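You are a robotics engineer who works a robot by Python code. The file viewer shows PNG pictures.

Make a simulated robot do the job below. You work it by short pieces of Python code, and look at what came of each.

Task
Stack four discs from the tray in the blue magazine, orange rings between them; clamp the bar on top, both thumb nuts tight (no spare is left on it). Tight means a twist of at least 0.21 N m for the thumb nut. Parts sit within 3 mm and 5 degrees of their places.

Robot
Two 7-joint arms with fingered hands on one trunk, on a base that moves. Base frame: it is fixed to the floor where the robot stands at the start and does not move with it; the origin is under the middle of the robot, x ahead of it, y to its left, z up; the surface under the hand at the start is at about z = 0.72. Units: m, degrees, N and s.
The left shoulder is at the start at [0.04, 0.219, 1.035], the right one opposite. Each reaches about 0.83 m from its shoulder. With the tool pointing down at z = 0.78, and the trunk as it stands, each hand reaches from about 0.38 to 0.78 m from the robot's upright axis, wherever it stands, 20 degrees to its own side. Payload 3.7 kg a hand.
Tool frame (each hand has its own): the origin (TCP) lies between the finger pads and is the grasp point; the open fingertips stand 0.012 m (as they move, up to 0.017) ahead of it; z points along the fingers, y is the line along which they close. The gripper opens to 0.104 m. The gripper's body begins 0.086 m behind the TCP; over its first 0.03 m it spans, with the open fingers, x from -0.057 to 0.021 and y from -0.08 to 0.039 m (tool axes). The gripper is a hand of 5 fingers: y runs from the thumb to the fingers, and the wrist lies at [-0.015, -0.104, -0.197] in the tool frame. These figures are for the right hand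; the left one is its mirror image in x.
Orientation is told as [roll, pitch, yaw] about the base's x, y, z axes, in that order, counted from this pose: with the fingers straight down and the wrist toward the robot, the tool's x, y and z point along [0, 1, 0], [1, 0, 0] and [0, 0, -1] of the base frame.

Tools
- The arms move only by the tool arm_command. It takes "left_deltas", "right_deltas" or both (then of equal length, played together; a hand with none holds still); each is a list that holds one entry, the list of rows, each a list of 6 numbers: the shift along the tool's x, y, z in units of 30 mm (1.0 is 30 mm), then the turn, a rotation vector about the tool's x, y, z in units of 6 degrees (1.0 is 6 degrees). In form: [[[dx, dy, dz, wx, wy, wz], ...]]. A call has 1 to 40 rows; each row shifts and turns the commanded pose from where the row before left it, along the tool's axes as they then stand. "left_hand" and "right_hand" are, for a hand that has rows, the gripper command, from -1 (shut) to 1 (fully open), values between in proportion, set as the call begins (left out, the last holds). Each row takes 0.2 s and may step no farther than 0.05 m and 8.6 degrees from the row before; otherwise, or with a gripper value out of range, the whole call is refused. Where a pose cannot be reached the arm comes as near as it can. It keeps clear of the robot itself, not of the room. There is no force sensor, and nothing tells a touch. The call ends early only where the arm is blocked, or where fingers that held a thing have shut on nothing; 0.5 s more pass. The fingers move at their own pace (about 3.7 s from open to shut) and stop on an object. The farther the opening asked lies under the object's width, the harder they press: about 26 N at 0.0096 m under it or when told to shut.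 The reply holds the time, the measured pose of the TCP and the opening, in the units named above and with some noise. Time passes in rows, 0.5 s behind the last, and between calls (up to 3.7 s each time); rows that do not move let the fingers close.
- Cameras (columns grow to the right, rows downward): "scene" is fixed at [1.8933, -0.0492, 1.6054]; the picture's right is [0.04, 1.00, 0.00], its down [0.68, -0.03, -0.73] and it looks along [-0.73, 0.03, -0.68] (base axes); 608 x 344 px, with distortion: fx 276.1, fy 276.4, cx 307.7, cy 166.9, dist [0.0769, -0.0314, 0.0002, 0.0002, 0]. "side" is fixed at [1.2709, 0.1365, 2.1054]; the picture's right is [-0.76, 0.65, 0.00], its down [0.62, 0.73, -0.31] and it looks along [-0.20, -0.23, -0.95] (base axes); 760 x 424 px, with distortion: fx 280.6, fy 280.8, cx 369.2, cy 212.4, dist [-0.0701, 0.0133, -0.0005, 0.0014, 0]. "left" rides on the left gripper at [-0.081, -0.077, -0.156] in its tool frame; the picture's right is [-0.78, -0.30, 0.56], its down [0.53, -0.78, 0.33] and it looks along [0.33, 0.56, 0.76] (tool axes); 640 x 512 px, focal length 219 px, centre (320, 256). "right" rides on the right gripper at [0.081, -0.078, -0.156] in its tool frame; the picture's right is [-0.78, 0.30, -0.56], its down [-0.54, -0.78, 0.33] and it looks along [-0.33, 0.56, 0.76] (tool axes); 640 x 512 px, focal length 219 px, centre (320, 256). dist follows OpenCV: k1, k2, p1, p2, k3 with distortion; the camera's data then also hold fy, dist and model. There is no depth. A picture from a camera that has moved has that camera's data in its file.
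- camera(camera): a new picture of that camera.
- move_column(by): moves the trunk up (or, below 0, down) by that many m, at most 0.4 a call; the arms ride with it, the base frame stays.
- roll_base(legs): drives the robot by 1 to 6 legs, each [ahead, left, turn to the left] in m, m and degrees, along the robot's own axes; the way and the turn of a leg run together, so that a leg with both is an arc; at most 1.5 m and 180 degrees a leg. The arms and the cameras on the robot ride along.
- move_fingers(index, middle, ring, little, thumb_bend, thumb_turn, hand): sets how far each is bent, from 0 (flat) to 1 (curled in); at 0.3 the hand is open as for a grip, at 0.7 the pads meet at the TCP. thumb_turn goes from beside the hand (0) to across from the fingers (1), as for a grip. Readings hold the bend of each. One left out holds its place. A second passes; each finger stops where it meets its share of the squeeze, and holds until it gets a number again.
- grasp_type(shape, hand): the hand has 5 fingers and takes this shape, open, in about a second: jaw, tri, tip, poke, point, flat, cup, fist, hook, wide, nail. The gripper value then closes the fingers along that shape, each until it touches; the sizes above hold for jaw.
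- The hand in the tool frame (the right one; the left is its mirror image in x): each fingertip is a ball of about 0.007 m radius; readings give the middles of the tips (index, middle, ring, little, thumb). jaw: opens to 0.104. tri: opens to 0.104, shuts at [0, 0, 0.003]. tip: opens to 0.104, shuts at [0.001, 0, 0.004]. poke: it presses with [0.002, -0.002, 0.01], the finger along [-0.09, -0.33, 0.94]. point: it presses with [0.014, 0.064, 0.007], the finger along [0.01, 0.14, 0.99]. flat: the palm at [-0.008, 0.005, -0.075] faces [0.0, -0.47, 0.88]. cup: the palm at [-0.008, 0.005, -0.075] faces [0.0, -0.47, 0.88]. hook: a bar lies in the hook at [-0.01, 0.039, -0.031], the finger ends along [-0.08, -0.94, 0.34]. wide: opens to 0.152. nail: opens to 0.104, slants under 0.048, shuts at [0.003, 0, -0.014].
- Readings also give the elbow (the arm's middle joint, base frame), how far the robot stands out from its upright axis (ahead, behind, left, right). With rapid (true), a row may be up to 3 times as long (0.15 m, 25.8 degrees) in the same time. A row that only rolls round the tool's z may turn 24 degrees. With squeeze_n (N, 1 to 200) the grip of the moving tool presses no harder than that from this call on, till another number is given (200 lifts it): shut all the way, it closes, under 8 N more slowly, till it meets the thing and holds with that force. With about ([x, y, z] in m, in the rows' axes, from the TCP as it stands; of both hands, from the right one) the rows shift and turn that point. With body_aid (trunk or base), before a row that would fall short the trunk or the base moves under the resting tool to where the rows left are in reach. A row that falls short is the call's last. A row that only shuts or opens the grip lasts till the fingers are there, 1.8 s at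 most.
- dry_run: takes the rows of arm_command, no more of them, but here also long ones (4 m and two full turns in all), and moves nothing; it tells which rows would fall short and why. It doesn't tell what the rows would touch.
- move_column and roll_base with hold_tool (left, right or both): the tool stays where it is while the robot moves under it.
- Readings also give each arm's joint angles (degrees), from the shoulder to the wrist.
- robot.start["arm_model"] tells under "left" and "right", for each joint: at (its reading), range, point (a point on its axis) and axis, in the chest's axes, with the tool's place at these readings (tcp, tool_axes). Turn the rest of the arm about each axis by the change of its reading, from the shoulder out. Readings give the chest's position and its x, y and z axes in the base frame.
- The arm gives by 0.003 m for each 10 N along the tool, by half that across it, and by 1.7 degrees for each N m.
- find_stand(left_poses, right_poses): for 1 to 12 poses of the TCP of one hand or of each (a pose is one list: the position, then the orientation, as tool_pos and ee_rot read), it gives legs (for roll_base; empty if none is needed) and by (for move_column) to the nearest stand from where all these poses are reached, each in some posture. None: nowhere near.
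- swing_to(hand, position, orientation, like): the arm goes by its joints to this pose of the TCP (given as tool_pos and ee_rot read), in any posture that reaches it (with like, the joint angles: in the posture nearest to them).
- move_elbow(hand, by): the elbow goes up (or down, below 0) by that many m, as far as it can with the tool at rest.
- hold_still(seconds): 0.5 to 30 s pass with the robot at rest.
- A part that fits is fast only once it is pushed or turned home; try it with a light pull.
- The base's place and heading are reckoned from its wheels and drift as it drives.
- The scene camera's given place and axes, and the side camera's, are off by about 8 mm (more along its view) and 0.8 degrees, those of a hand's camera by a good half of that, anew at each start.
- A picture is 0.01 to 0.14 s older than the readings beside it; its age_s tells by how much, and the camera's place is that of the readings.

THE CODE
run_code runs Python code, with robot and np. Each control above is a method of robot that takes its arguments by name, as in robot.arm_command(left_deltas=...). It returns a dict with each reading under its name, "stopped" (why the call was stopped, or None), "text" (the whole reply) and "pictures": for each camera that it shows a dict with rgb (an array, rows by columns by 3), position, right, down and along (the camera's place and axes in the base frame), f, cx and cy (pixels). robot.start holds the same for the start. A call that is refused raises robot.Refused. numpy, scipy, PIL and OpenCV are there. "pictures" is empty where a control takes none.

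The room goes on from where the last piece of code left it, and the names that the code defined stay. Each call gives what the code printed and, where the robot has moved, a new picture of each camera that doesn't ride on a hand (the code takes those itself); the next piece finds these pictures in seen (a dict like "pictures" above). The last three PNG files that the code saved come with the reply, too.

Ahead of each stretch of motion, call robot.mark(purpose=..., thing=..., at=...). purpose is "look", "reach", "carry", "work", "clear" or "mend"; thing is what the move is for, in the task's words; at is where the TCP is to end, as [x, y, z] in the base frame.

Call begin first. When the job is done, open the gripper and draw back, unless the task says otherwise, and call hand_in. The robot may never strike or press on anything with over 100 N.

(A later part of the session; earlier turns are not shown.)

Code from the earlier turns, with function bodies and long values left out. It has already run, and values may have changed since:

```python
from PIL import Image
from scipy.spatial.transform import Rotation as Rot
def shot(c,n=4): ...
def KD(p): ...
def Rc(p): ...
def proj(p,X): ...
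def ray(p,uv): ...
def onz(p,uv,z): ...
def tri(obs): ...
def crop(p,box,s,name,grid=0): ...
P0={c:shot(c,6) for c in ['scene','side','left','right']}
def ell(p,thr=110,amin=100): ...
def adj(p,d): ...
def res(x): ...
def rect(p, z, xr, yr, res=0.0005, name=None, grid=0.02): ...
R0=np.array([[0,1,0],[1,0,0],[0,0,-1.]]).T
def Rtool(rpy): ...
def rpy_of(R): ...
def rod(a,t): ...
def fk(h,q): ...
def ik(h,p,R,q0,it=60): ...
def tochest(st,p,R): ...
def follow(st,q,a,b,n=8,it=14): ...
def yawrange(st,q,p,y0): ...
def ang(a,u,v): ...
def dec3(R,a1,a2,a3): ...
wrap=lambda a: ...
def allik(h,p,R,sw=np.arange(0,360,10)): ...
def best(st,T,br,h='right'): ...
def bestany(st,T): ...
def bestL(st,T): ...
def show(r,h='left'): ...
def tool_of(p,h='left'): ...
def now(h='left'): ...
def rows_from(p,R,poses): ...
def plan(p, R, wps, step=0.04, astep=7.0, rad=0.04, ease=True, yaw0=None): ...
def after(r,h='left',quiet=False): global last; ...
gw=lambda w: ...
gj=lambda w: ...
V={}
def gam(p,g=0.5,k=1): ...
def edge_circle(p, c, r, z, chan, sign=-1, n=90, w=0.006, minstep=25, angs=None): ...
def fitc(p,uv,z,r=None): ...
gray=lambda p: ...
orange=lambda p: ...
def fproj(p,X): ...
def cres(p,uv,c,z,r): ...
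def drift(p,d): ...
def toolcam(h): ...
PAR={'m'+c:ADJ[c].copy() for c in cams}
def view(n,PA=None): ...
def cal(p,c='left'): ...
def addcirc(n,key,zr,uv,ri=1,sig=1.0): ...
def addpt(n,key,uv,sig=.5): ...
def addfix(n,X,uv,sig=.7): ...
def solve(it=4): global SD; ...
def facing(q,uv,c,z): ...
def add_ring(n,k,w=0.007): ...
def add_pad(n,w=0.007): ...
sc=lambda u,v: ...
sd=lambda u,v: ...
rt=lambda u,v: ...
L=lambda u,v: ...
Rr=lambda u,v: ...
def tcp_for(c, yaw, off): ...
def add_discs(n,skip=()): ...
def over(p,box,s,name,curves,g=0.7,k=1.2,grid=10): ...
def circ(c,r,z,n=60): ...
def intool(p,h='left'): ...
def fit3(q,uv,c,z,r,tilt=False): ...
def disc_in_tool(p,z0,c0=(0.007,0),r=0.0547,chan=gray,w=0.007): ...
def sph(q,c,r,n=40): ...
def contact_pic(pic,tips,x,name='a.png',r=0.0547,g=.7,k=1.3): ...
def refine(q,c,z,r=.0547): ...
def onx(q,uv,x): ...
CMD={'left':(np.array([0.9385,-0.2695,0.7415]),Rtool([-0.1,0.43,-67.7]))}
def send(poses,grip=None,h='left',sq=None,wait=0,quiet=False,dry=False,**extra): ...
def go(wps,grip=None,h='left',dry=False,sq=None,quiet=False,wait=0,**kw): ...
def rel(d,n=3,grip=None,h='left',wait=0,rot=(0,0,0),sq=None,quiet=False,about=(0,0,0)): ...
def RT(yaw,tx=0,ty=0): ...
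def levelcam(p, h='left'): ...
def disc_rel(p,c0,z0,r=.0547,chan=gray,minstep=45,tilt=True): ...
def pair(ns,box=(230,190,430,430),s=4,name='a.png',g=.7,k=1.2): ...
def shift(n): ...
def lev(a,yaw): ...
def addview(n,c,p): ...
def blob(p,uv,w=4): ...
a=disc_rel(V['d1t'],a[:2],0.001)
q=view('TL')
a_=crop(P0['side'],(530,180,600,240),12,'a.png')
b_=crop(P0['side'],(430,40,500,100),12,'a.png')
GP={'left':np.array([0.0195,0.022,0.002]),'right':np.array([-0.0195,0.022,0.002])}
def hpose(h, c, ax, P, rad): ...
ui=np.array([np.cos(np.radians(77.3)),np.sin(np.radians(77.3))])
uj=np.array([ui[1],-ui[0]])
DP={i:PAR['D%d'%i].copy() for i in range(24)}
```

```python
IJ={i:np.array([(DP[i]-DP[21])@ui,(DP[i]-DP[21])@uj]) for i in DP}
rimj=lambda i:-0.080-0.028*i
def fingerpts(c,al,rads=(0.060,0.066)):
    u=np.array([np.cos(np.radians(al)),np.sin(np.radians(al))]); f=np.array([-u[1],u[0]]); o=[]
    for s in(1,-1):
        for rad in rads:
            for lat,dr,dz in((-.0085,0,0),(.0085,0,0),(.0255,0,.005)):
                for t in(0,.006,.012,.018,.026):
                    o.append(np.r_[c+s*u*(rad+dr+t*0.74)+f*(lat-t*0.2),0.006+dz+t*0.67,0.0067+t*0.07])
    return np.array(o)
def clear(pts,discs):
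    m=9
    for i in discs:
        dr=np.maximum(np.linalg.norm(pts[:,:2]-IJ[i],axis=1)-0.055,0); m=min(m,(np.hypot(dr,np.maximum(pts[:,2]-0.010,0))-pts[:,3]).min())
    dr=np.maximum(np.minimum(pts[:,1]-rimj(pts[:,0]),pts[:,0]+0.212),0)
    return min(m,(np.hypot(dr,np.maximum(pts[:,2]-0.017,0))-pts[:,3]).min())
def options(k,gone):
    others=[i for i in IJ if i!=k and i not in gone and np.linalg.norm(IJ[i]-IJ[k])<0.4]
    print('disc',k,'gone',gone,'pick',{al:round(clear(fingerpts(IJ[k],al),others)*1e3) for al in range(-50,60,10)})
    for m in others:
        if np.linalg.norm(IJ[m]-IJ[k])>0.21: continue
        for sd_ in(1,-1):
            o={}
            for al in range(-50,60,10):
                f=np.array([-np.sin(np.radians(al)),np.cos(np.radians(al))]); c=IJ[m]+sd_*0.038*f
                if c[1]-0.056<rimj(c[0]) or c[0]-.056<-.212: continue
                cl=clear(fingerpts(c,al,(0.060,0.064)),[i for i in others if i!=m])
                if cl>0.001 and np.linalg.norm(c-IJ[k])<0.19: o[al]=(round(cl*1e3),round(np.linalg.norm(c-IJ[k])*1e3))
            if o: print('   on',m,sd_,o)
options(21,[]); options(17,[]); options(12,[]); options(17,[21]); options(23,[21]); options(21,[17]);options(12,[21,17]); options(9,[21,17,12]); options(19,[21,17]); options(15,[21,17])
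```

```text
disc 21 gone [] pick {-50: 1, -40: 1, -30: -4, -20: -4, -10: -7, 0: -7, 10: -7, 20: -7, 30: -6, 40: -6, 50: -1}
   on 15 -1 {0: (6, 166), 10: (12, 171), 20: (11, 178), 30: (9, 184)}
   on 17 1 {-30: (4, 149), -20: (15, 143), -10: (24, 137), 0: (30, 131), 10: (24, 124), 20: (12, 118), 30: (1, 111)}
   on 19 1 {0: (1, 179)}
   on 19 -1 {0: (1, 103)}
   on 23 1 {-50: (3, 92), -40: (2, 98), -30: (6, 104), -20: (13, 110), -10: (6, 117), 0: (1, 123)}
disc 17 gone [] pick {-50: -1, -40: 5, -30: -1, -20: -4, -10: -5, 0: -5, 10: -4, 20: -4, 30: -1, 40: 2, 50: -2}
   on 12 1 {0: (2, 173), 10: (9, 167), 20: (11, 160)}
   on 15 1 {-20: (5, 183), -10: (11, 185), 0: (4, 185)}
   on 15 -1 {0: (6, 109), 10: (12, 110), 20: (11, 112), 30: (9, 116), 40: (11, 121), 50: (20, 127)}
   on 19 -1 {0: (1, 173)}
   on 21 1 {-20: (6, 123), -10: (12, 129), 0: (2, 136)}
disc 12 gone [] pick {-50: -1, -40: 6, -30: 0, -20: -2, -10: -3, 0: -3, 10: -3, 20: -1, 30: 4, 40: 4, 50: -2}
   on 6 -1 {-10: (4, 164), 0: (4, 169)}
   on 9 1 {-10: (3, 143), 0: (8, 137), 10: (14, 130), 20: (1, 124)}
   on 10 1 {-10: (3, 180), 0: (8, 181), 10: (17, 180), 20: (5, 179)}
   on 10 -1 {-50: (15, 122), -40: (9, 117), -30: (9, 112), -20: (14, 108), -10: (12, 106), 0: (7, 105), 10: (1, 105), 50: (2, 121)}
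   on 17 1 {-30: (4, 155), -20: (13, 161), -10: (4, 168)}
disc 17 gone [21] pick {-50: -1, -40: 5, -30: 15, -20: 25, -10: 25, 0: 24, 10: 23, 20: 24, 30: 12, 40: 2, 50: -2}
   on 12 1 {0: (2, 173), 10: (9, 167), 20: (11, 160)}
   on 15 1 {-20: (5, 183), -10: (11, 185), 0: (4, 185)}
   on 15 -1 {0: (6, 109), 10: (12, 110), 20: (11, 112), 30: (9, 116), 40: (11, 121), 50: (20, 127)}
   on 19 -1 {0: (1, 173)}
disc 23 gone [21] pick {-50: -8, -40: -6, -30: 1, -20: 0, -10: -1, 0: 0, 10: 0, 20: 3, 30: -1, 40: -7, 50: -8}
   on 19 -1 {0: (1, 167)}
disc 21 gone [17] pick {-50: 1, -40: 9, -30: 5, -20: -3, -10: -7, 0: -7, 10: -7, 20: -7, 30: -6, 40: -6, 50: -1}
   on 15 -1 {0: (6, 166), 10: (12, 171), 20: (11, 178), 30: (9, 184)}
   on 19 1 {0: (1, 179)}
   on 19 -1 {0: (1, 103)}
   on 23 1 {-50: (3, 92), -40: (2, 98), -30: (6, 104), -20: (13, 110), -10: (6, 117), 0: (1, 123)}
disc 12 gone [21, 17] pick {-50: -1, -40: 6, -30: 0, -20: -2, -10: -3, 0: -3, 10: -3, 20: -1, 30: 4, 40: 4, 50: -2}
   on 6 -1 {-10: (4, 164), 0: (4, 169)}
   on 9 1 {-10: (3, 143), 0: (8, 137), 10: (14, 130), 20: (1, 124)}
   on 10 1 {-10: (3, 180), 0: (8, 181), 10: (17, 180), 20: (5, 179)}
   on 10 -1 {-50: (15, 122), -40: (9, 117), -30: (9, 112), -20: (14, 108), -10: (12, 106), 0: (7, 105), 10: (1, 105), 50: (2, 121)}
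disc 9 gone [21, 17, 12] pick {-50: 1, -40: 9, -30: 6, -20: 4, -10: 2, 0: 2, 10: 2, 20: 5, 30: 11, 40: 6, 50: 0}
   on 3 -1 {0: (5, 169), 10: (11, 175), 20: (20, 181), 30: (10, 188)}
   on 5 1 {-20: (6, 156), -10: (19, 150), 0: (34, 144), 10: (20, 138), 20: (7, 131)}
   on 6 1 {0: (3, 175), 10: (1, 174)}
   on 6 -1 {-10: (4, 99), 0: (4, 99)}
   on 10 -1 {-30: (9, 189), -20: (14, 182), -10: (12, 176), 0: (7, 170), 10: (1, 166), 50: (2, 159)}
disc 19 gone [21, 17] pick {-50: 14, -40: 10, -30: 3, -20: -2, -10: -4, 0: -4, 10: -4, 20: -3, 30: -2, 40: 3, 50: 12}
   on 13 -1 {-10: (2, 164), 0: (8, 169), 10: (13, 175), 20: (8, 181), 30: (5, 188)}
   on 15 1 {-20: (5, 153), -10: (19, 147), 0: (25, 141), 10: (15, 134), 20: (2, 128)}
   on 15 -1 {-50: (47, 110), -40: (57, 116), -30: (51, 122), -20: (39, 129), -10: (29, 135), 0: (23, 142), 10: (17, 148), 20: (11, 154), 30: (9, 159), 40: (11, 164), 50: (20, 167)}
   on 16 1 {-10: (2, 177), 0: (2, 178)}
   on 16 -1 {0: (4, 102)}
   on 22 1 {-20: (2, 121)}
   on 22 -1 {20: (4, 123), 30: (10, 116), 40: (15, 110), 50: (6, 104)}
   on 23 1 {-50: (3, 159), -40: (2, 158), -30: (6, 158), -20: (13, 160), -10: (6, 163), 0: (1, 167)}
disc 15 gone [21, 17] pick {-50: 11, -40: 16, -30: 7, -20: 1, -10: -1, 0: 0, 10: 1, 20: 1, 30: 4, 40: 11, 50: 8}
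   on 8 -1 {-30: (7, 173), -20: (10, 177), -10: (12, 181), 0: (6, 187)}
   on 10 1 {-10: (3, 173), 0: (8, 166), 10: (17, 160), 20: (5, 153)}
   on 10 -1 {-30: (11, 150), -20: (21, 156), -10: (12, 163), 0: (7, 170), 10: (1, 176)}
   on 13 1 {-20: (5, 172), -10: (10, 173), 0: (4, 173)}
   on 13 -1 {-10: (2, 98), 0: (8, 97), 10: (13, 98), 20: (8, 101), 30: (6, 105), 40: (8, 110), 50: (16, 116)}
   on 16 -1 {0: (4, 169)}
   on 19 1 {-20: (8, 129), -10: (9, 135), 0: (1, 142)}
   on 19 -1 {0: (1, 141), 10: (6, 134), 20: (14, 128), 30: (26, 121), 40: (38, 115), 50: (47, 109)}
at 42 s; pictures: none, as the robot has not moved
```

```python
HH=('left','right'); SG={'left':-1,'right':1}; GAM=12.0
GP={'left':np.array([0.0195,0.0225,0.0018]),'right':np.array([-0.0195,0.0225,0.0018])}
def par2pose(h,x,gp=None):
    R=Rtool([0,0,x[3]])@Rot.from_euler('XY',x[4:6],degrees=True).as_matrix(); return x[:3]-R@(GP[h] if gp is None else gp),R
def pose2par(h,p,R,gp=None):
    e=Rot.from_matrix(R0.T@R).as_euler('ZXY',degrees=True); return np.r_[p+R@(GP[h] if gp is None else gp),-e[0],e[1],e[2]]
OFF={h:np.zeros(3) for h in HH}
def form(c,ax,P,rad):
    o=[]
    for h,y,r_ in zip(HH,(ax,ax-180),np.broadcast_to(rad,2)):
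        o.append(np.r_[np.array(c)+r_*np.array([np.cos(np.radians(y)),np.sin(np.radians(y)),0])+OFF[h],y,P,SG[h]*GAM])
    return np.concatenate(o)
def cur2(ref=None):
    x=np.concatenate([pose2par(h,*CMD[h]) for h in HH])
    if ref is not None:
        for k in(3,9): x[k]=ref[k]+wrap(x[k]-ref[k])
    return x
def plan2(wps,step=0.035,astep=6.5,rad=0.03,ease=True):
    W=[cur2(wps[0])]+[np.array(w,float) for w in wps]; pts=[W[0]]
    ln=lambda d:max(np.linalg.norm(d[:3]),np.linalg.norm(d[6:9]),1e-6)
    for i in range(1,len(W)-1):
        a=W[i]+(W[i-1]-W[i])*min(.5,rad/ln(W[i]-W[i-1])); b=W[i]+(W[i+1]-W[i])*min(.5,rad/ln(W[i+1]-W[i]))
        pts+=[(1-t)**2*a+2*t*(1-t)*W[i]+t*t*b for t in np.linspace(0,1,9)]
    pts=np.array(pts+[W[-1]]); d=np.diff(pts,axis=0)
    s=np.r_[0,np.cumsum([max(ln(e)/step,np.linalg.norm(e[3:6])/astep,np.linalg.norm(e[9:])/astep) for e in d])]
    n=max(1,int(np.ceil(s[-1]-1e-3)))
    while True:
        w=np.array([min(1,(k+1)/2.,(n-k)/2.) for k in range(n)]) if ease else np.ones(n)
        if w.sum()>=s[-1]-1e-3: break
        n+=1
    ss=np.cumsum(w)/w.sum()*s[-1]; return np.array([np.interp(ss,s,pts[:,k]) for k in range(12)]).T
def state2(verbose=True):
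    o={}
    for h in HH:
        p,R=now(h); tp=np.array(last[h+'_fingertips']); o[h]=p+tp@R.T
        if verbose: print(' ',h,'err mm',((p-CMD[h][0])*1e3).round(1),'deg',np.degrees(Rot.from_matrix(CMD[h][1].T@R).as_rotvec()).round(2),'mid',o[h][1],'ring',o[h][2],'q',np.round(last[h+'_joint angles']).astype(int).tolist(),'el z',last[h+'_elbow'][2])
    return o
def go2(wps,grips=None,dry=False,wait=0,**kw):
    global last
    X=plan2(wps,**kw); a={}; end={}
    for k,h in enumerate(HH):
        ps=[par2pose(h,x[6*k:6*k+6]) for x in X]; a[h+'_deltas']=[rows_from(*CMD[h],ps)+[[0.]*6]*wait]; end[h]=ps[-1]
    if dry: print(len(X),robot.dry_run(**a)['text']); return
    for h,g in (grips or {}).items(): a[h+'_hand']=float(g)
    last=r=robot.arm_command(**a); CMD.update(end); print('t',r['time'],'rows',len(X),'stop',r['stopped'],{k:r[k] for k in r if k not in robot.start and 'allow' not in k}); o=state2()
    if r['stopped']: print(r['text']); raise RuntimeError(r['stopped'])
    return o
CMD['right']=now('right')
def rb(v,st): R=rod(np.array([0,0,1.]),np.radians(st[2])); return R@np.array(v)+[st[0],st[1],0]
STM=(0.3448,0.0224,-99.0)
W1=form(rb([0.43,0.05,0.88],STM),STM[2]+68,42,0.085)
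x0=cur2(W1); print(x0,W1)
Wm=x0+(W1-x0)*0.15; Wm[:2]=x0[:2]+(W1[:2]-x0[:2])*0.05; Wm[2]=0.84
go2([Wm,W1],dry=True)
for P_ in(36,42): go2([Wm,form(rb([0.43,0.05,0.88],STM),STM[2]+68,P_,0.052)],dry=True)
```

```text
[  0.969   -0.2802   0.7407 -62.      -2.6      0.      -0.0706  -0.2341   1.1431 -98.9415  -0.1229  -0.0801] [   0.3998   -0.4539    0.88    -31.       42.      -12.        0.2541   -0.3663    0.88   -211.       42.       12.    ]
21 right hand would fall short: row 17, 18, 19, 20, 21 (row 17: joint 1, 2 at its end (1 is at the shoulder); short by 0.005 m and 1.0 degrees; another posture of the arm reaches the last pose; with body_aid the robot looks for a place from which the rows are in reach)
left fingertips at the last pose, as now bent (base frame): [[0.396, -0.483, 0.876], [0.405, -0.468, 0.876], [0.407, -0.451, 0.878], [0.454, -0.453, 0.869], [0.342, -0.441, 0.945]]
right fingertips at the last pose, as now bent (base frame): [[0.215, -0.372, 0.859], [0.225, -0.359, 0.855], [0.234, -0.344, 0.856], [0.236, -0.323, 0.869], [0.293, -0.411, 0.937]]
21 right hand would fall short: row 15, 16, 17, 18, 19, 20, 21 (row 15: joint 1, 2 at its end (1 is at the shoulder); short by 0.015 m and 4.0 degrees; another posture of the arm reaches the last pose; with body_aid the robot looks for a place from which the rows are in reach)
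left fingertips at the last pose, as now bent (base frame): [[0.368, -0.466, 0.878], [0.377, -0.452, 0.877], [0.379, -0.434, 0.879], [0.427, -0.436, 0.874], [0.308, -0.421, 0.939]]
right fingertips at the last pose, as now bent (base frame): [[0.242, -0.387, 0.863], [0.252, -0.374, 0.859], [0.26, -0.359, 0.859], [0.264, -0.34, 0.873], [0.326, -0.431, 0.931]]
21 right hand would fall short: row 16, 17, 18, 19, 20, 21 (row 16: joint 1, 2 at its end (1 is at the shoulder); short by 0.017 m and 5.0 degrees; another posture of the arm reaches the last pose; with body_aid the robot looks for a place from which the rows are in reach)
left fingertips at the last pose, as now bent (base frame): [[0.367, -0.466, 0.877], [0.377, -0.452, 0.876], [0.379, -0.434, 0.878], [0.426, -0.436, 0.869], [0.313, -0.424, 0.945]]
right fingertips at the last pose, as now bent (base frame): [[0.243, -0.389, 0.859], [0.254, -0.376, 0.855], [0.262, -0.361, 0.856], [0.264, -0.34, 0.869], [0.321, -0.429, 0.938]]
at 42 s; pictures: scene, side
```

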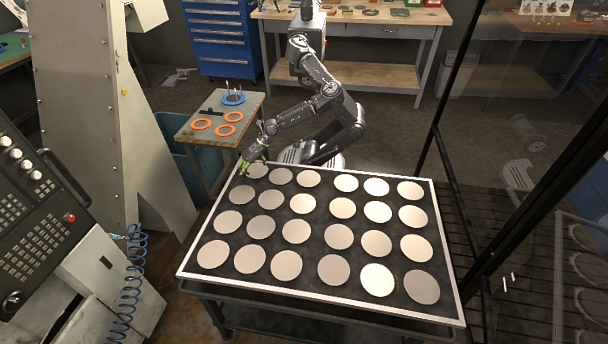

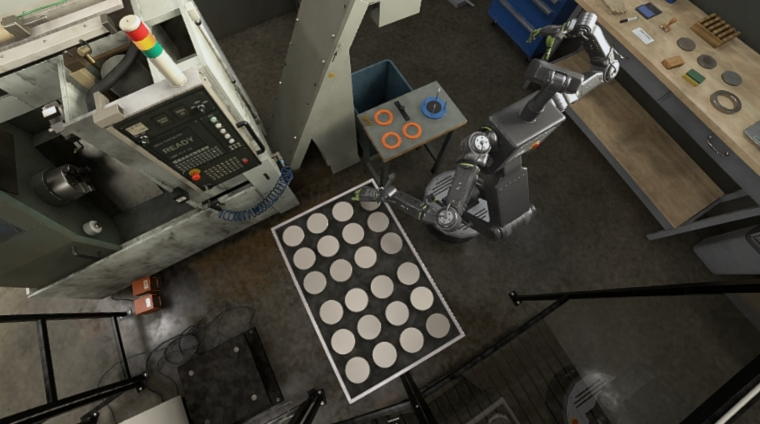

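```python
def leg(st0,st1):
    th=np.radians(wrap(st1[2]-st0[2])); d=np.array(st1[:2])-st0[:2]; a=-np.radians(st0[2])-th/2; k=1 if abs(th)<1e-6 else (th/2)/np.sin(th/2)
    return [float(k*(np.cos(a)*d[0]-np.sin(a)*d[1])),float(k*(np.sin(a)*d[0]+np.cos(a)*d[1])),float(np.degrees(th))]
STT=(0.611,0.151,-30.0)
W=[[0.945,-0.26,0.80,-62,0,0],[1.03,-0.03,0.83,-45,10,0]]
go(W,dry=True)
robot.mark(purpose='reach',thing='disc',at=[1.03,-0.03,0.83])
go(W,grip=gw(0.03))
lg=leg(STM,STT); print(lg)
last=r=robot.roll_base(legs=[lg],hold_tool='left'); print(r['text'])
V['t1']=shot('left'); crop(V['t1'],(0,0,640,512),2,'a.png',20)
```

```text
10 every row is in reach
left fingertips at the last pose, as now bent (base frame): [[1.048, -0.058, 0.821], [1.062, -0.047, 0.825], [1.068, -0.031, 0.826], [1.11, -0.047, 0.844], [0.987, 0.013, 0.844]]
t 45.4 stop None pos [1.0303, -0.0294, 0.8309] rot [0.1, 10.0, -45.0] w 0.0305 q [70.5, 146.5, -112.3, 92.3, 115.3, -30.9, -14.4] el [0.7778, 0.1601, 1.1968]
  cam-derived [ 1.0277 -0.0275  0.8311] [  0.08   9.95 -45.06] bend [0.58, 0.59, 0.58, 0.58, 0.58, 1.0]
  tips [[-0.0058, 0.021, 0.0036], [0.0121, 0.0223, 0.0039], [0.027, 0.023, 0.0], [0.0433, 0.0254, -0.0122], [0.0005, -0.0227, 0.0025]]
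  !! left joints allow a turn about the tool's z of [100.0, -10.0]
  rows 10 err mm [-2.3  2.5  1.1] deg(tool) [-0.05  0.09  0.06] w 0.0305
[-0.0015631762419947603, 0.31428219236097354, 69.0]
time: 48.0
left_tool_pos: [1.0292, -0.0291, 0.8311]
left_ee_rot: [0.0, 10.1, -44.8]
left_gripper_width: 0.0305
left_shape: wide
left_bend: [0.58, 0.59, 0.58, 0.58, 0.58, 1.0]
left_fingertips: [[-0.0058, 0.021, 0.0036], [0.0121, 0.0223, 0.0039], [0.027, 0.023, 0.0], [0.0433, 0.0254, -0.0122], [0.0005, -0.0227, 0.0025]]
left_joint angles: [46.9, 134.9, -101.2, 111.1, 100.6, -14.9, 13.7]
left_elbow: [0.8461, 0.1663, 1.2604]
right_tool_pos: [0.0695, -0.2959, 1.1436]
right_ee_rot: [0.1, -0.2, -86.0]
right_gripper_width: 0.1036
right_shape: jaw
right_bend: [0.3, 0.3, 0.3, 0.3, 0.3, 0.97]
right_fingertips: [[0.0053, 0.058, 0.003], [-0.0115, 0.0589, 0.0036], [-0.0274, 0.0592, 0.0001], [-0.0428, 0.0572, -0.0197], [0.0002, -0.0586, 0.0018]]
right_joint angles: [18.8, 93.2, 35.4, 127.4, -76.9, 101.6, -139.8]
right_elbow: [-0.1306, -0.0626, 1.157]
trunk travel left (down, up): [-0.357, 0.115]
robot x, y, heading: [0.4018, 0.0222, -86.1]
stands out: [0.371, 0.372, 0.698, 0.603]
chest position: [0.3993, 0.0229, 1.1186]
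chest axes: [[0.0686, -0.9976, 0.0015], [0.9976, 0.0686, -0.0001], [0.0, 0.0015, 1.0]]
cut short: leg 1
at 48 s; pictures: scene, side, a.png
```

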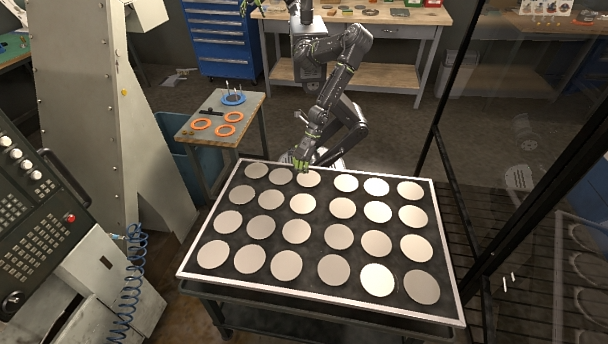

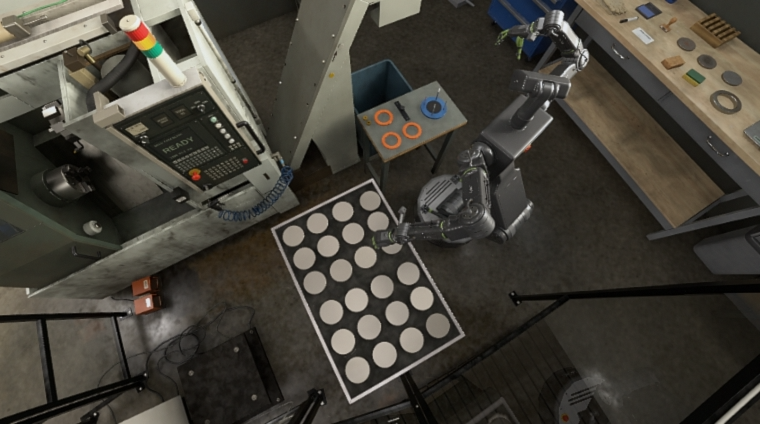

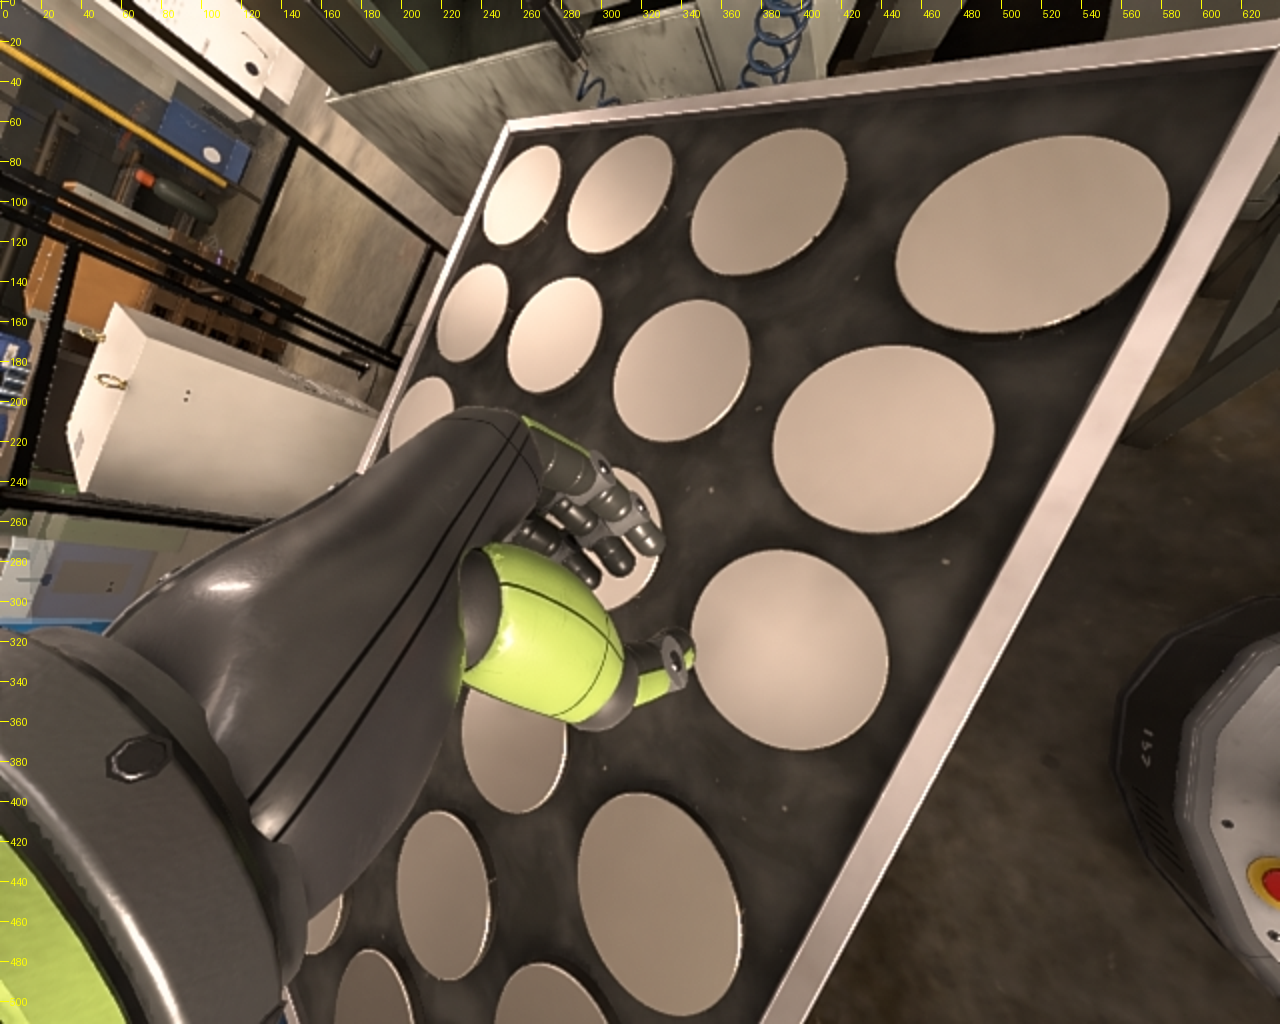

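```python
ST=(0.4018,0.0222,-86.1)
W1=form(rb([0.43,0.05,0.90],ST),ST[2]+68,42,0.085)
like={}
for k,h in enumerate(HH):
    p,R=par2pose(h,W1[6*k:6*k+6]); s=allik(h,*tochest((*ST,1.119),p,R)); s=s[(s[:,5]>0)&(s[:,2]<-50)&(s[:,2]>-115)&(s[:,1]<90)]; b=s[s[:,7].argmax()]; like[h]=b[:7]; print(h,p,rpy_of(R),b.round(2))
for k,h in enumerate(HH):
    p,R=par2pose(h,W1[6*k:6*k+6])
    robot.mark(purpose='reach',thing='disc',at=p.tolist())
    last=r=robot.swing_to(hand=h,position=p.tolist(),orientation=rpy_of(R).tolist(),like=like[h].tolist()); CMD[h]=(p,R); show(r,h)
state2()
V['t2L']=shot('left'); V['t2R']=shot('right')
Image.fromarray(np.hstack([V['t2L']['rgb'],V['t2R']['rgb']])).save('c.png')
```

```text
left [ 0.5437 -0.4436  0.9194] [-12.   42.  -18.1] [ 100.1    43.   -101.21  104.89  -86.64   73.84  -42.99   39.11    0.28    0.42    0.04]
right [ 0.4065 -0.3988  0.9194] [ 12.   42.  161.9] [ 110.28   23.45 -109.63  116.83  -88.9    71.54   31.36   27.17    0.32   -0.33    0.1 ]
t 53.5 stop None pos [0.543, -0.4437, 0.9191] rot [-12.0, 42.0, -18.1] w 0.0305 q [98.3, 43.9, -98.7, 105.6, -87.8, 75.4, -42.9] el [0.8436, -0.2279, 1.1531]
t 58.7 stop None pos [0.4068, -0.3986, 0.9204] rot [11.8, 42.1, 161.5] w 0.1037 q [109.0, 23.8, -107.7, 117.4, -89.6, 73.3, 32.3] el [0.0929, -0.325, 1.209]
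  left err mm [-0.8 -0.3  0.7] deg [ 0.04  0.01 -0.11] mid [ 0.558  -0.4372  0.9005] ring [ 0.5637 -0.4229  0.9005] q [99, 44, -99, 106, -88, 75, -43] el z 1.1531
  right err mm [-0.9 -0.6 -0.4] deg [-0.04 -0.04  0.18] mid [ 0.3711 -0.3769  0.8752] ring [ 0.3759 -0.3613  0.8752] q [109, 24, -108, 117, -90, 73, 32] el z 1.209
at 59 s; pictures: scene, side, c.png
```

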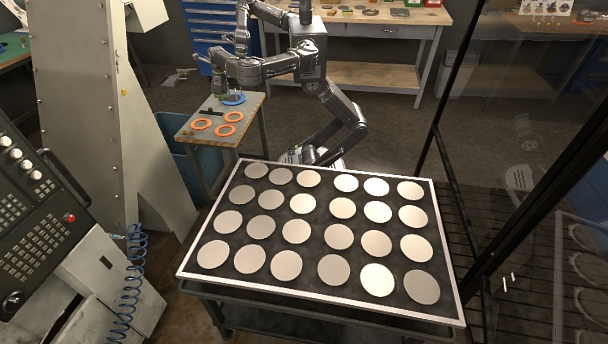

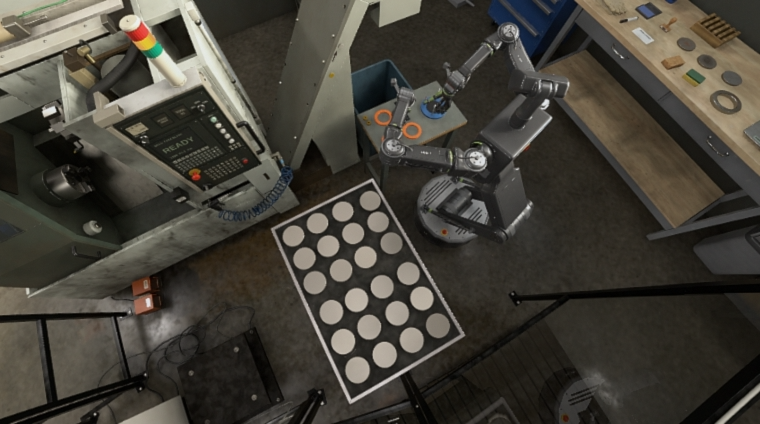

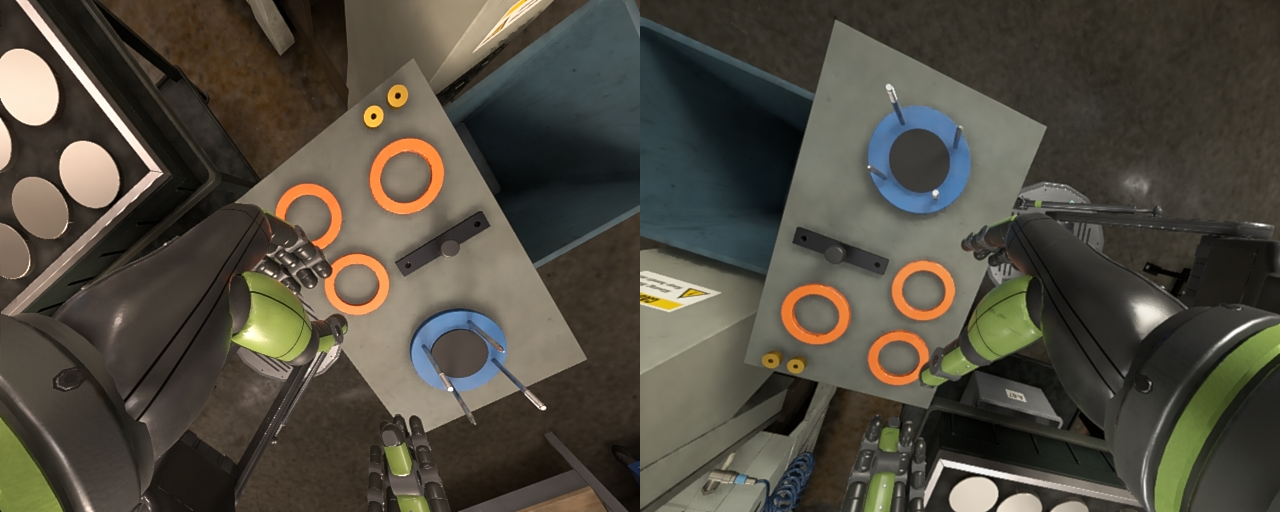

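```python
a_=crop(gam(V['t2L'],.7,1.4),(360,400,450,490),10,'a.png',10); b_=crop(gam(V['t2R'],.7,1.6),(205,400,295,490),10,'a.png',10)
Image.fromarray(np.hstack([np.array(a_),np.array(b_)])).save('a.png')
a_=crop(V['t2L'],(400,290,560,440),6,'b.png',10); b_=crop(V['t2R'],(200,70,360,220),6,'b.png',10)
Image.fromarray(np.hstack([np.array(a_),np.array(b_)])).save('b.png')
crop(gam(V['t1'],.7,1.4),(280,230,360,350),10,'c.png',10)
go2([form(rb([0.43,0.05,0.88],ST),ST[2]+68,36,0.052)],dry=True)
```

```text
3 every row is in reach
left fingertips at the last pose, as now bent (base frame): [[0.524, -0.444, 0.883], [0.527, -0.428, 0.88], [0.533, -0.412, 0.88], [0.545, -0.397, 0.885], [0.491, -0.427, 0.909]]
right fingertips at the last pose, as now bent (base frame): [[0.394, -0.401, 0.862], [0.401, -0.386, 0.858], [0.406, -0.37, 0.858], [0.405, -0.35, 0.872], [0.486, -0.425, 0.931]]
at 59 s; pictures: scene, side, a.png, b.png, c.png
```

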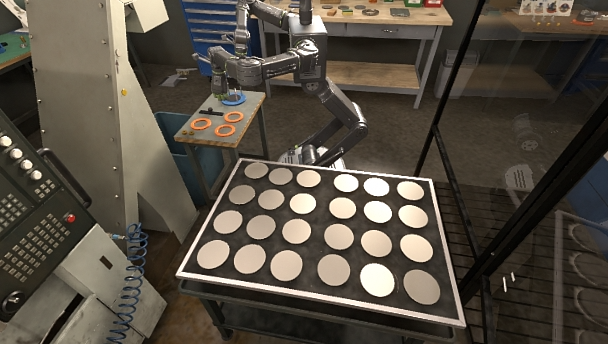

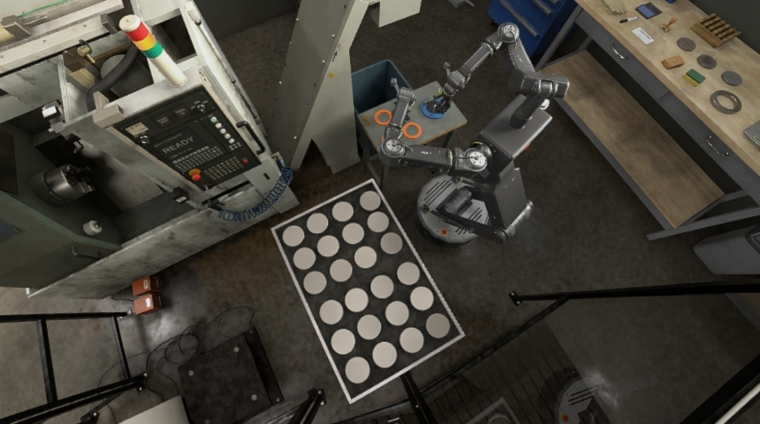

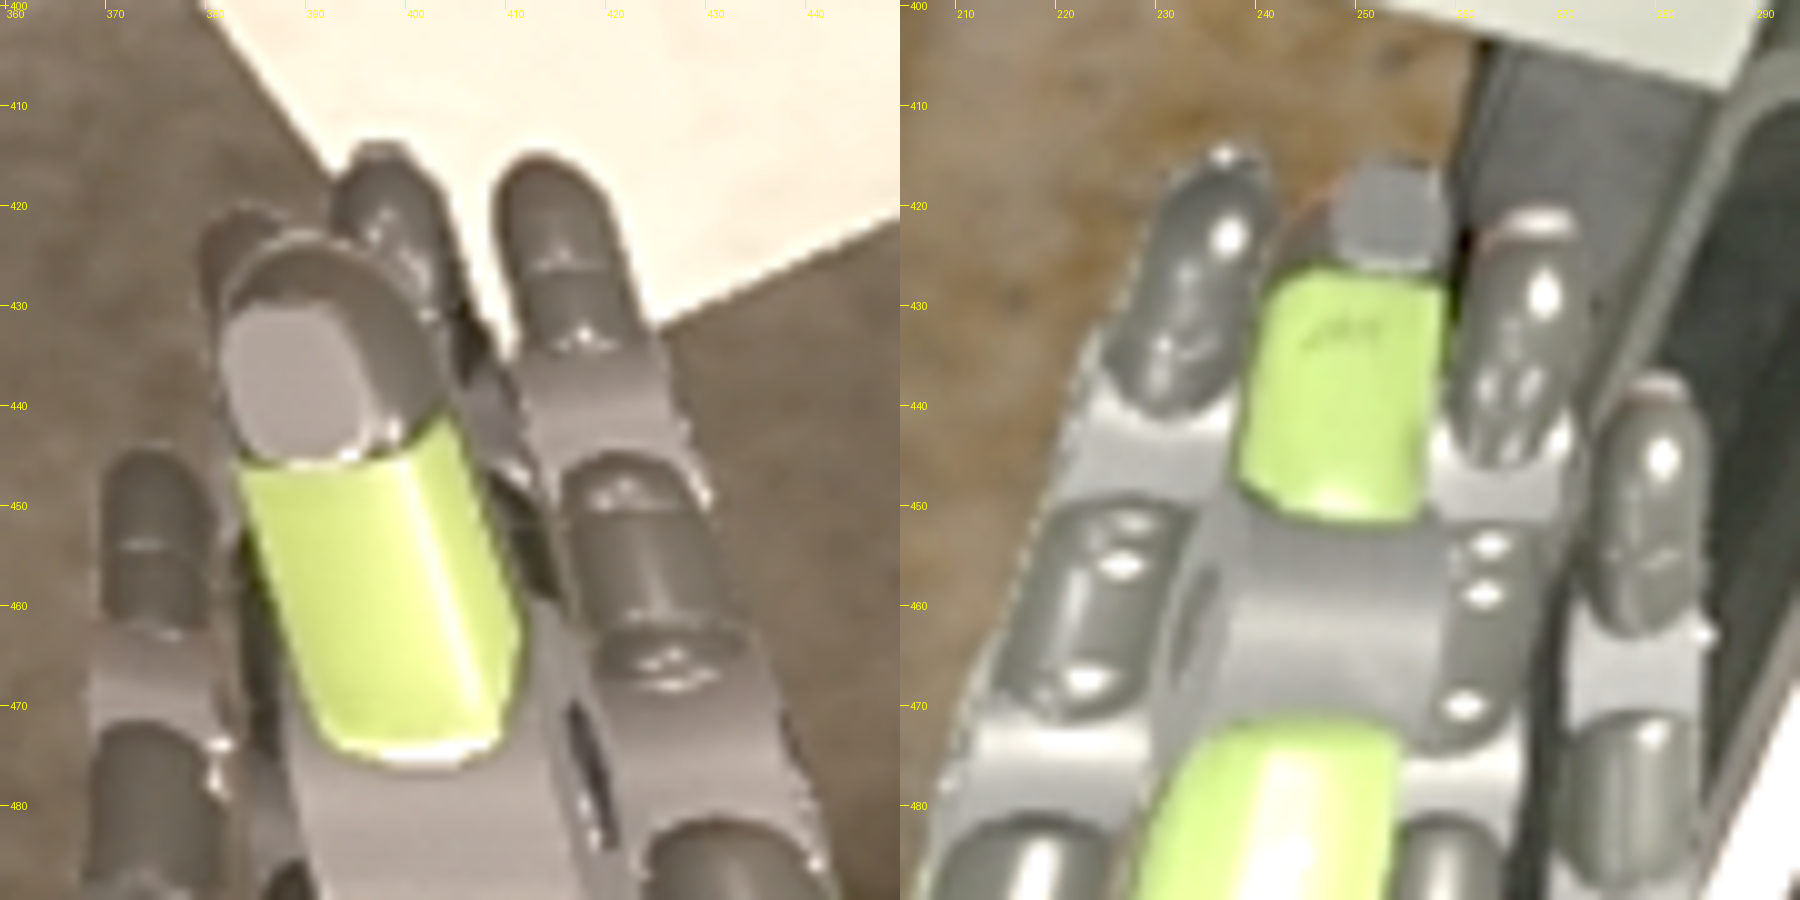

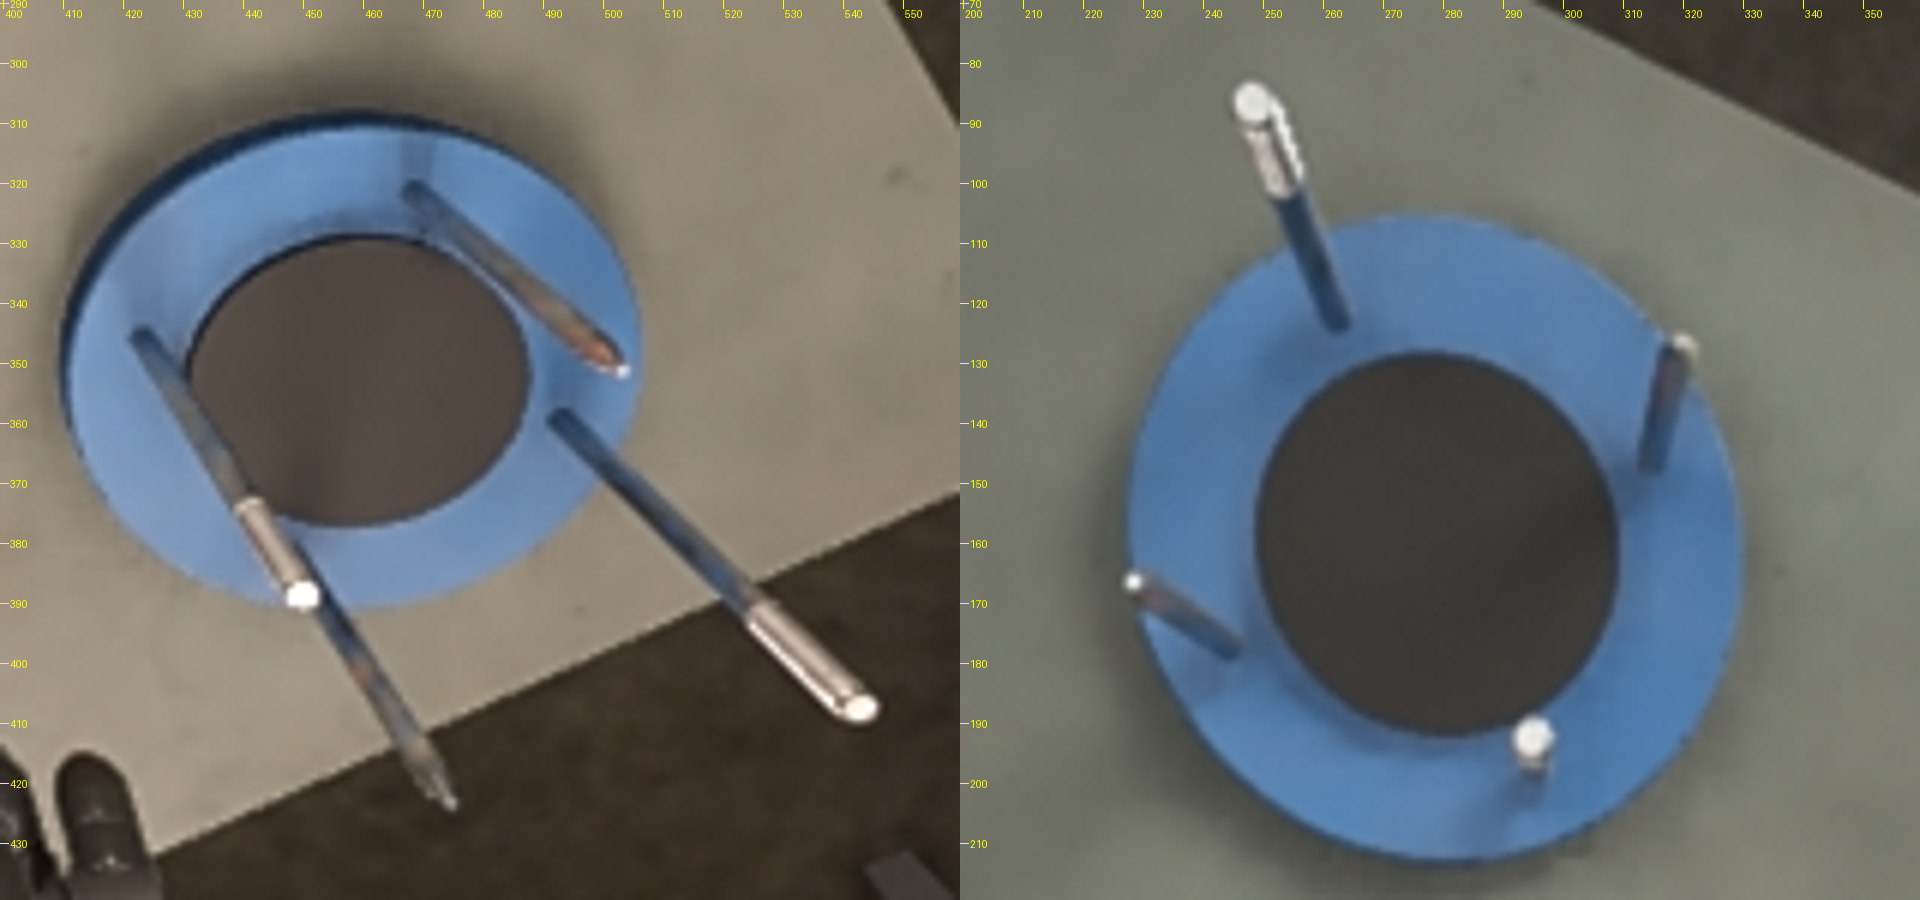

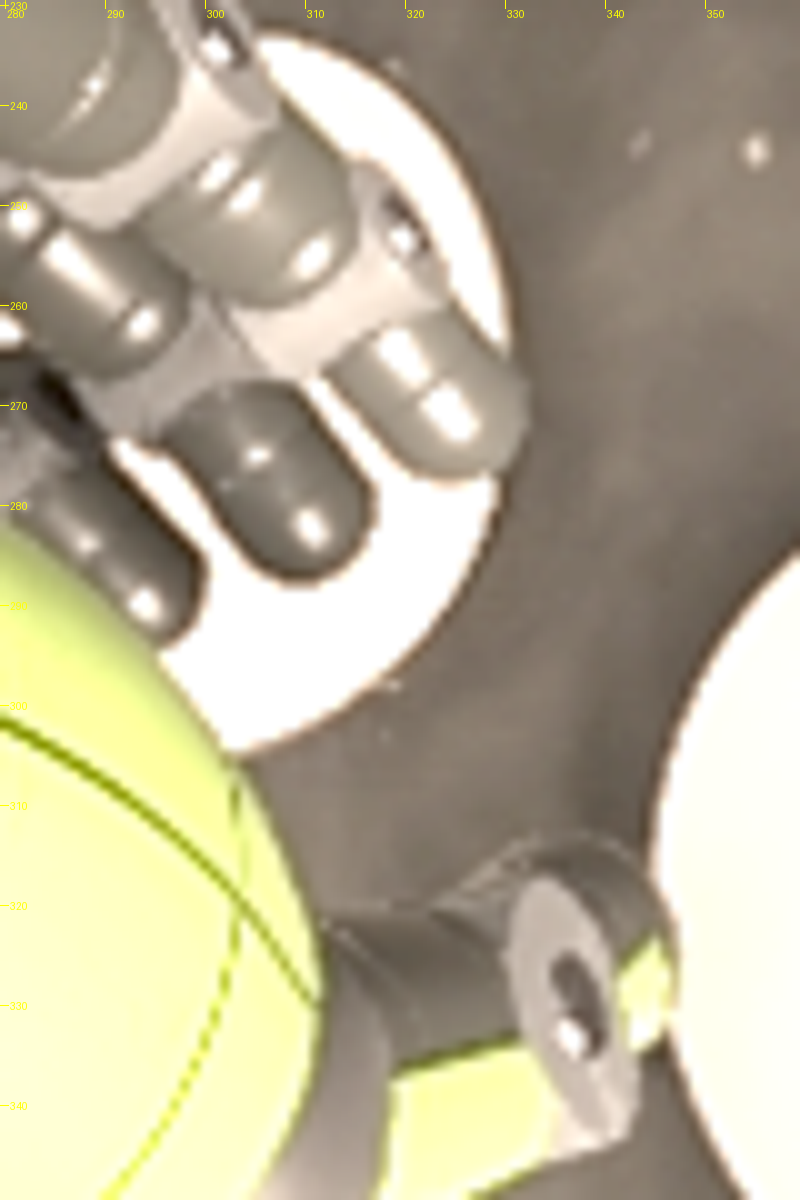

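```python
for h in HH:
    last=r=robot.move_fingers(hand=h,index=0.1,middle=0.1,ring=0.1,little=0.1,thumb_turn=0.0,thumb_bend=0.3)
    print(h,r[h+'_bend'],r[h+'_fingertips'])
V['t3L']=shot('left'); V['t3R']=shot('right')
Image.fromarray(np.hstack([V['t3L']['rgb'],V['t3R']['rgb']])).resize((1920,768)).save('c.png')
state2()
```

```text
left [0.11, 0.1, 0.1, 0.09, 0.31, 0.47] [[-0.01, 0.0848, -0.0132], [0.0112, 0.092, -0.007], [0.0307, 0.0858, -0.0141], [0.0499, 0.0707, -0.03], [-0.0733, -0.0554, -0.0216]]
right [0.2, 0.11, 0.1, 0.21, 0.28, 0.63] [[0.0091, 0.0719, -0.004], [-0.0107, 0.091, -0.0065], [-0.0312, 0.0858, -0.0131], [-0.0475, 0.0634, -0.0234], [0.0529, -0.0582, -0.0099]]
  left err mm [-1.2 -0.4  0.6] deg [ 0.05  0.01 -0.11] mid [ 0.6142 -0.4542  0.8617] ring [ 0.6181 -0.4338  0.868 ] q [99, 44, -99, 106, -88, 75, -43] el z 1.1531
  right err mm [-0.8 -0.6 -0.3] deg [-0.04 -0.06  0.13] mid [ 0.3425 -0.3661  0.8613] ring [ 0.3515 -0.3465  0.8665] q [109, 24, -108, 117, -90, 73, 32] el z 1.209
at 62 s; pictures: scene, side, c.png
```

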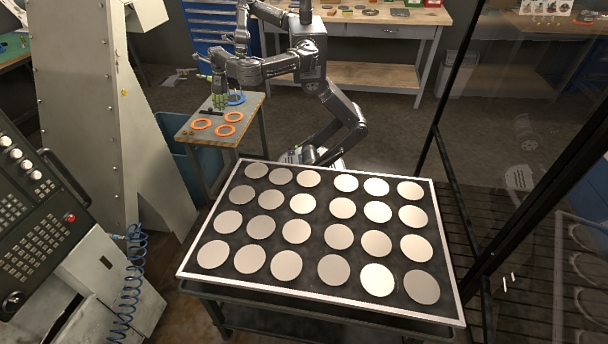

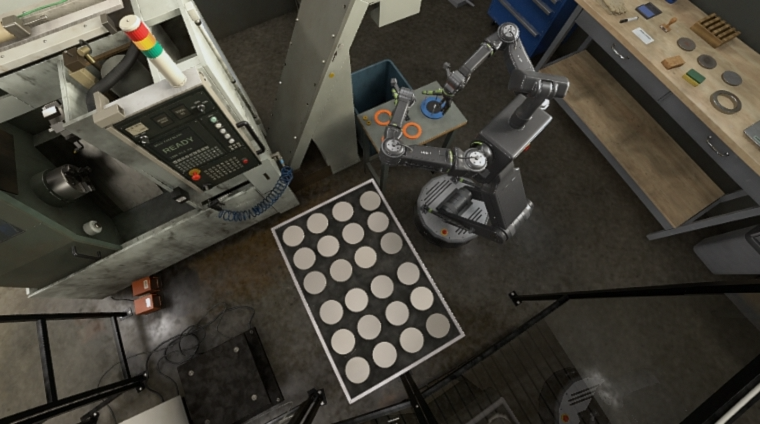

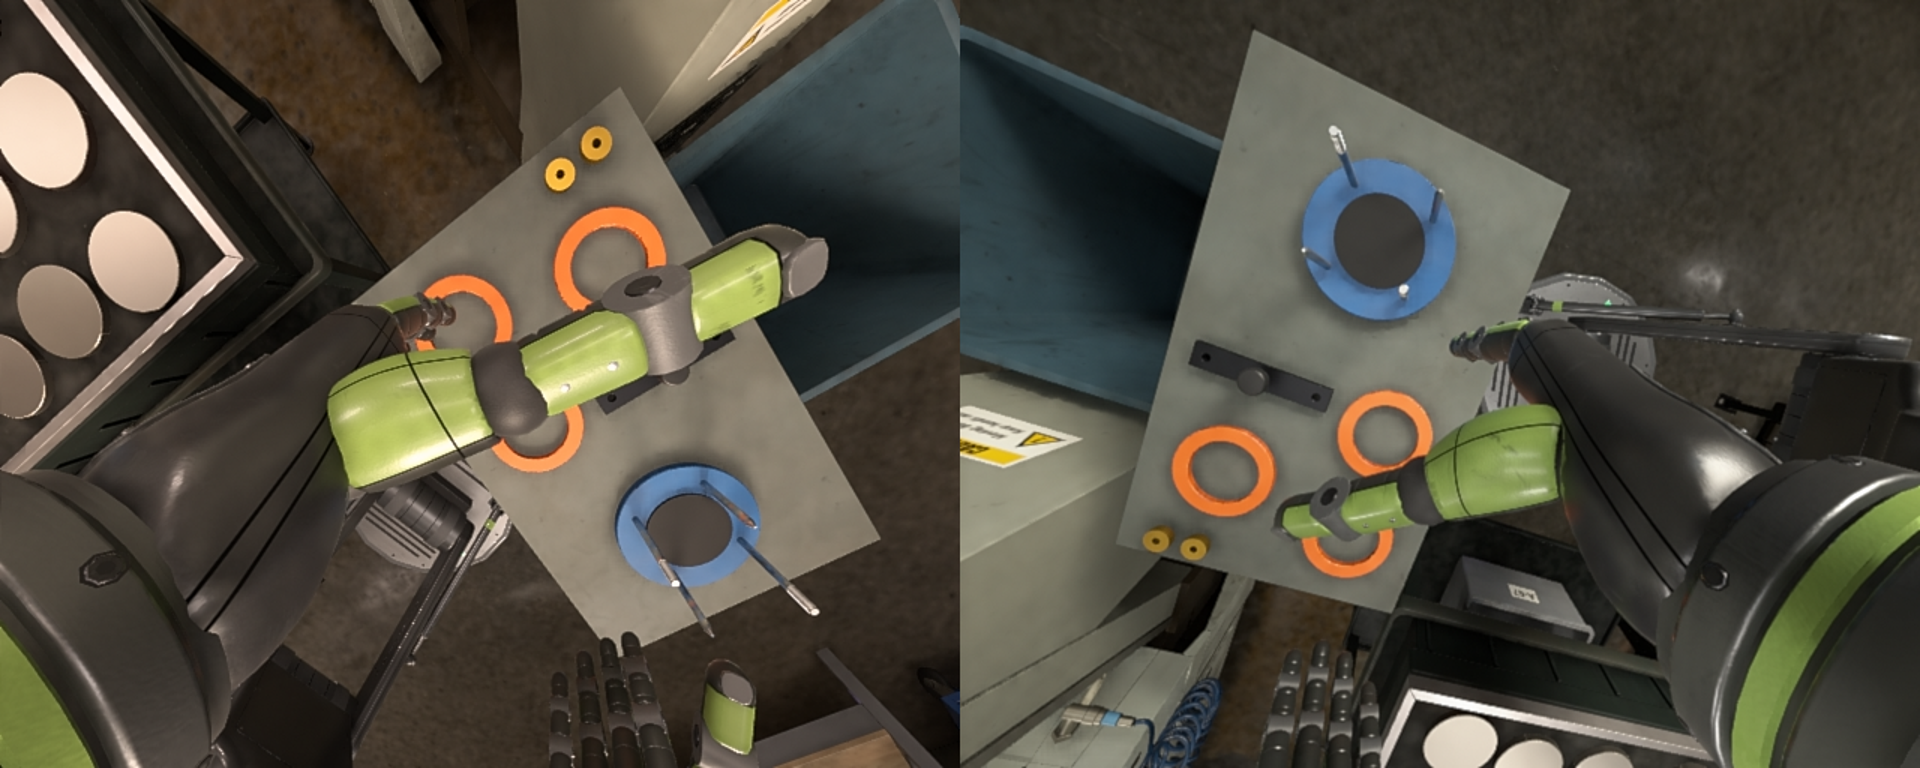

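```python
for h,tt in(('left',1.0),('right',0.6)):
    last=r=robot.move_fingers(hand=h,index=0.1,middle=0.5,ring=0.1,little=0.1,thumb_turn=tt,thumb_bend=0.7)
    for hh in HH: print(r['time'],hh,r[hh+'_bend'],r[hh+'_fingertips'])
V['t3L']=shot('left'); V['t3R']=shot('right')
Image.fromarray(np.hstack([V['t3L']['rgb'],V['t3R']['rgb']])).resize((1920,768)).save('c.png')
state2()
```

```text
63.3 left [0.11, 0.41, 0.1, 0.08, 0.78, 0.31] [[-0.01, 0.0848, -0.0132], [0.0118, 0.0429, 0.0095], [0.0307, 0.0858, -0.0141], [0.0499, 0.0707, -0.03], [-0.0695, -0.0031, -0.0204]]
63.3 right [0.1, 0.1, 0.1, 0.07, 0.3, 0.29] [[0.0099, 0.0849, -0.0129], [-0.0112, 0.0925, -0.0076], [-0.0312, 0.0858, -0.0131], [-0.0493, 0.0709, -0.031], [0.0938, -0.0452, -0.0446]]
64.6 left [0.11, 0.5, 0.1, 0.08, 0.76, 0.32] [[-0.01, 0.0848, -0.0132], [0.0116, 0.0331, 0.0041], [0.0307, 0.0858, -0.0141], [0.0499, 0.0707, -0.03], [-0.0709, -0.0097, -0.0177]]
64.6 right [0.1, 0.45, 0.1, 0.08, 0.77, 0.4] [[0.0099, 0.0849, -0.0129], [-0.0109, 0.0381, 0.0062], [-0.0312, 0.0858, -0.0131], [-0.0499, 0.0711, -0.0301], [0.0643, -0.0143, -0.0126]]
  left err mm [-2.   0.4  0.8] deg [ 0.05  0.04 -0.07] mid [ 0.5643 -0.4395  0.8932] ring [ 0.6173 -0.4332  0.8682] q [99, 44, -99, 106, -88, 75, -43] el z 1.1531
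  right err mm [-0.7 -0.6 -0.3] deg [-0.04 -0.06  0.12] mid [ 0.3871 -0.3833  0.8874] ring [ 0.3516 -0.3465  0.8665] q [109, 24, -108, 117, -90, 73, 32] el z 1.209
at 65 s; pictures: scene, side, c.png
```

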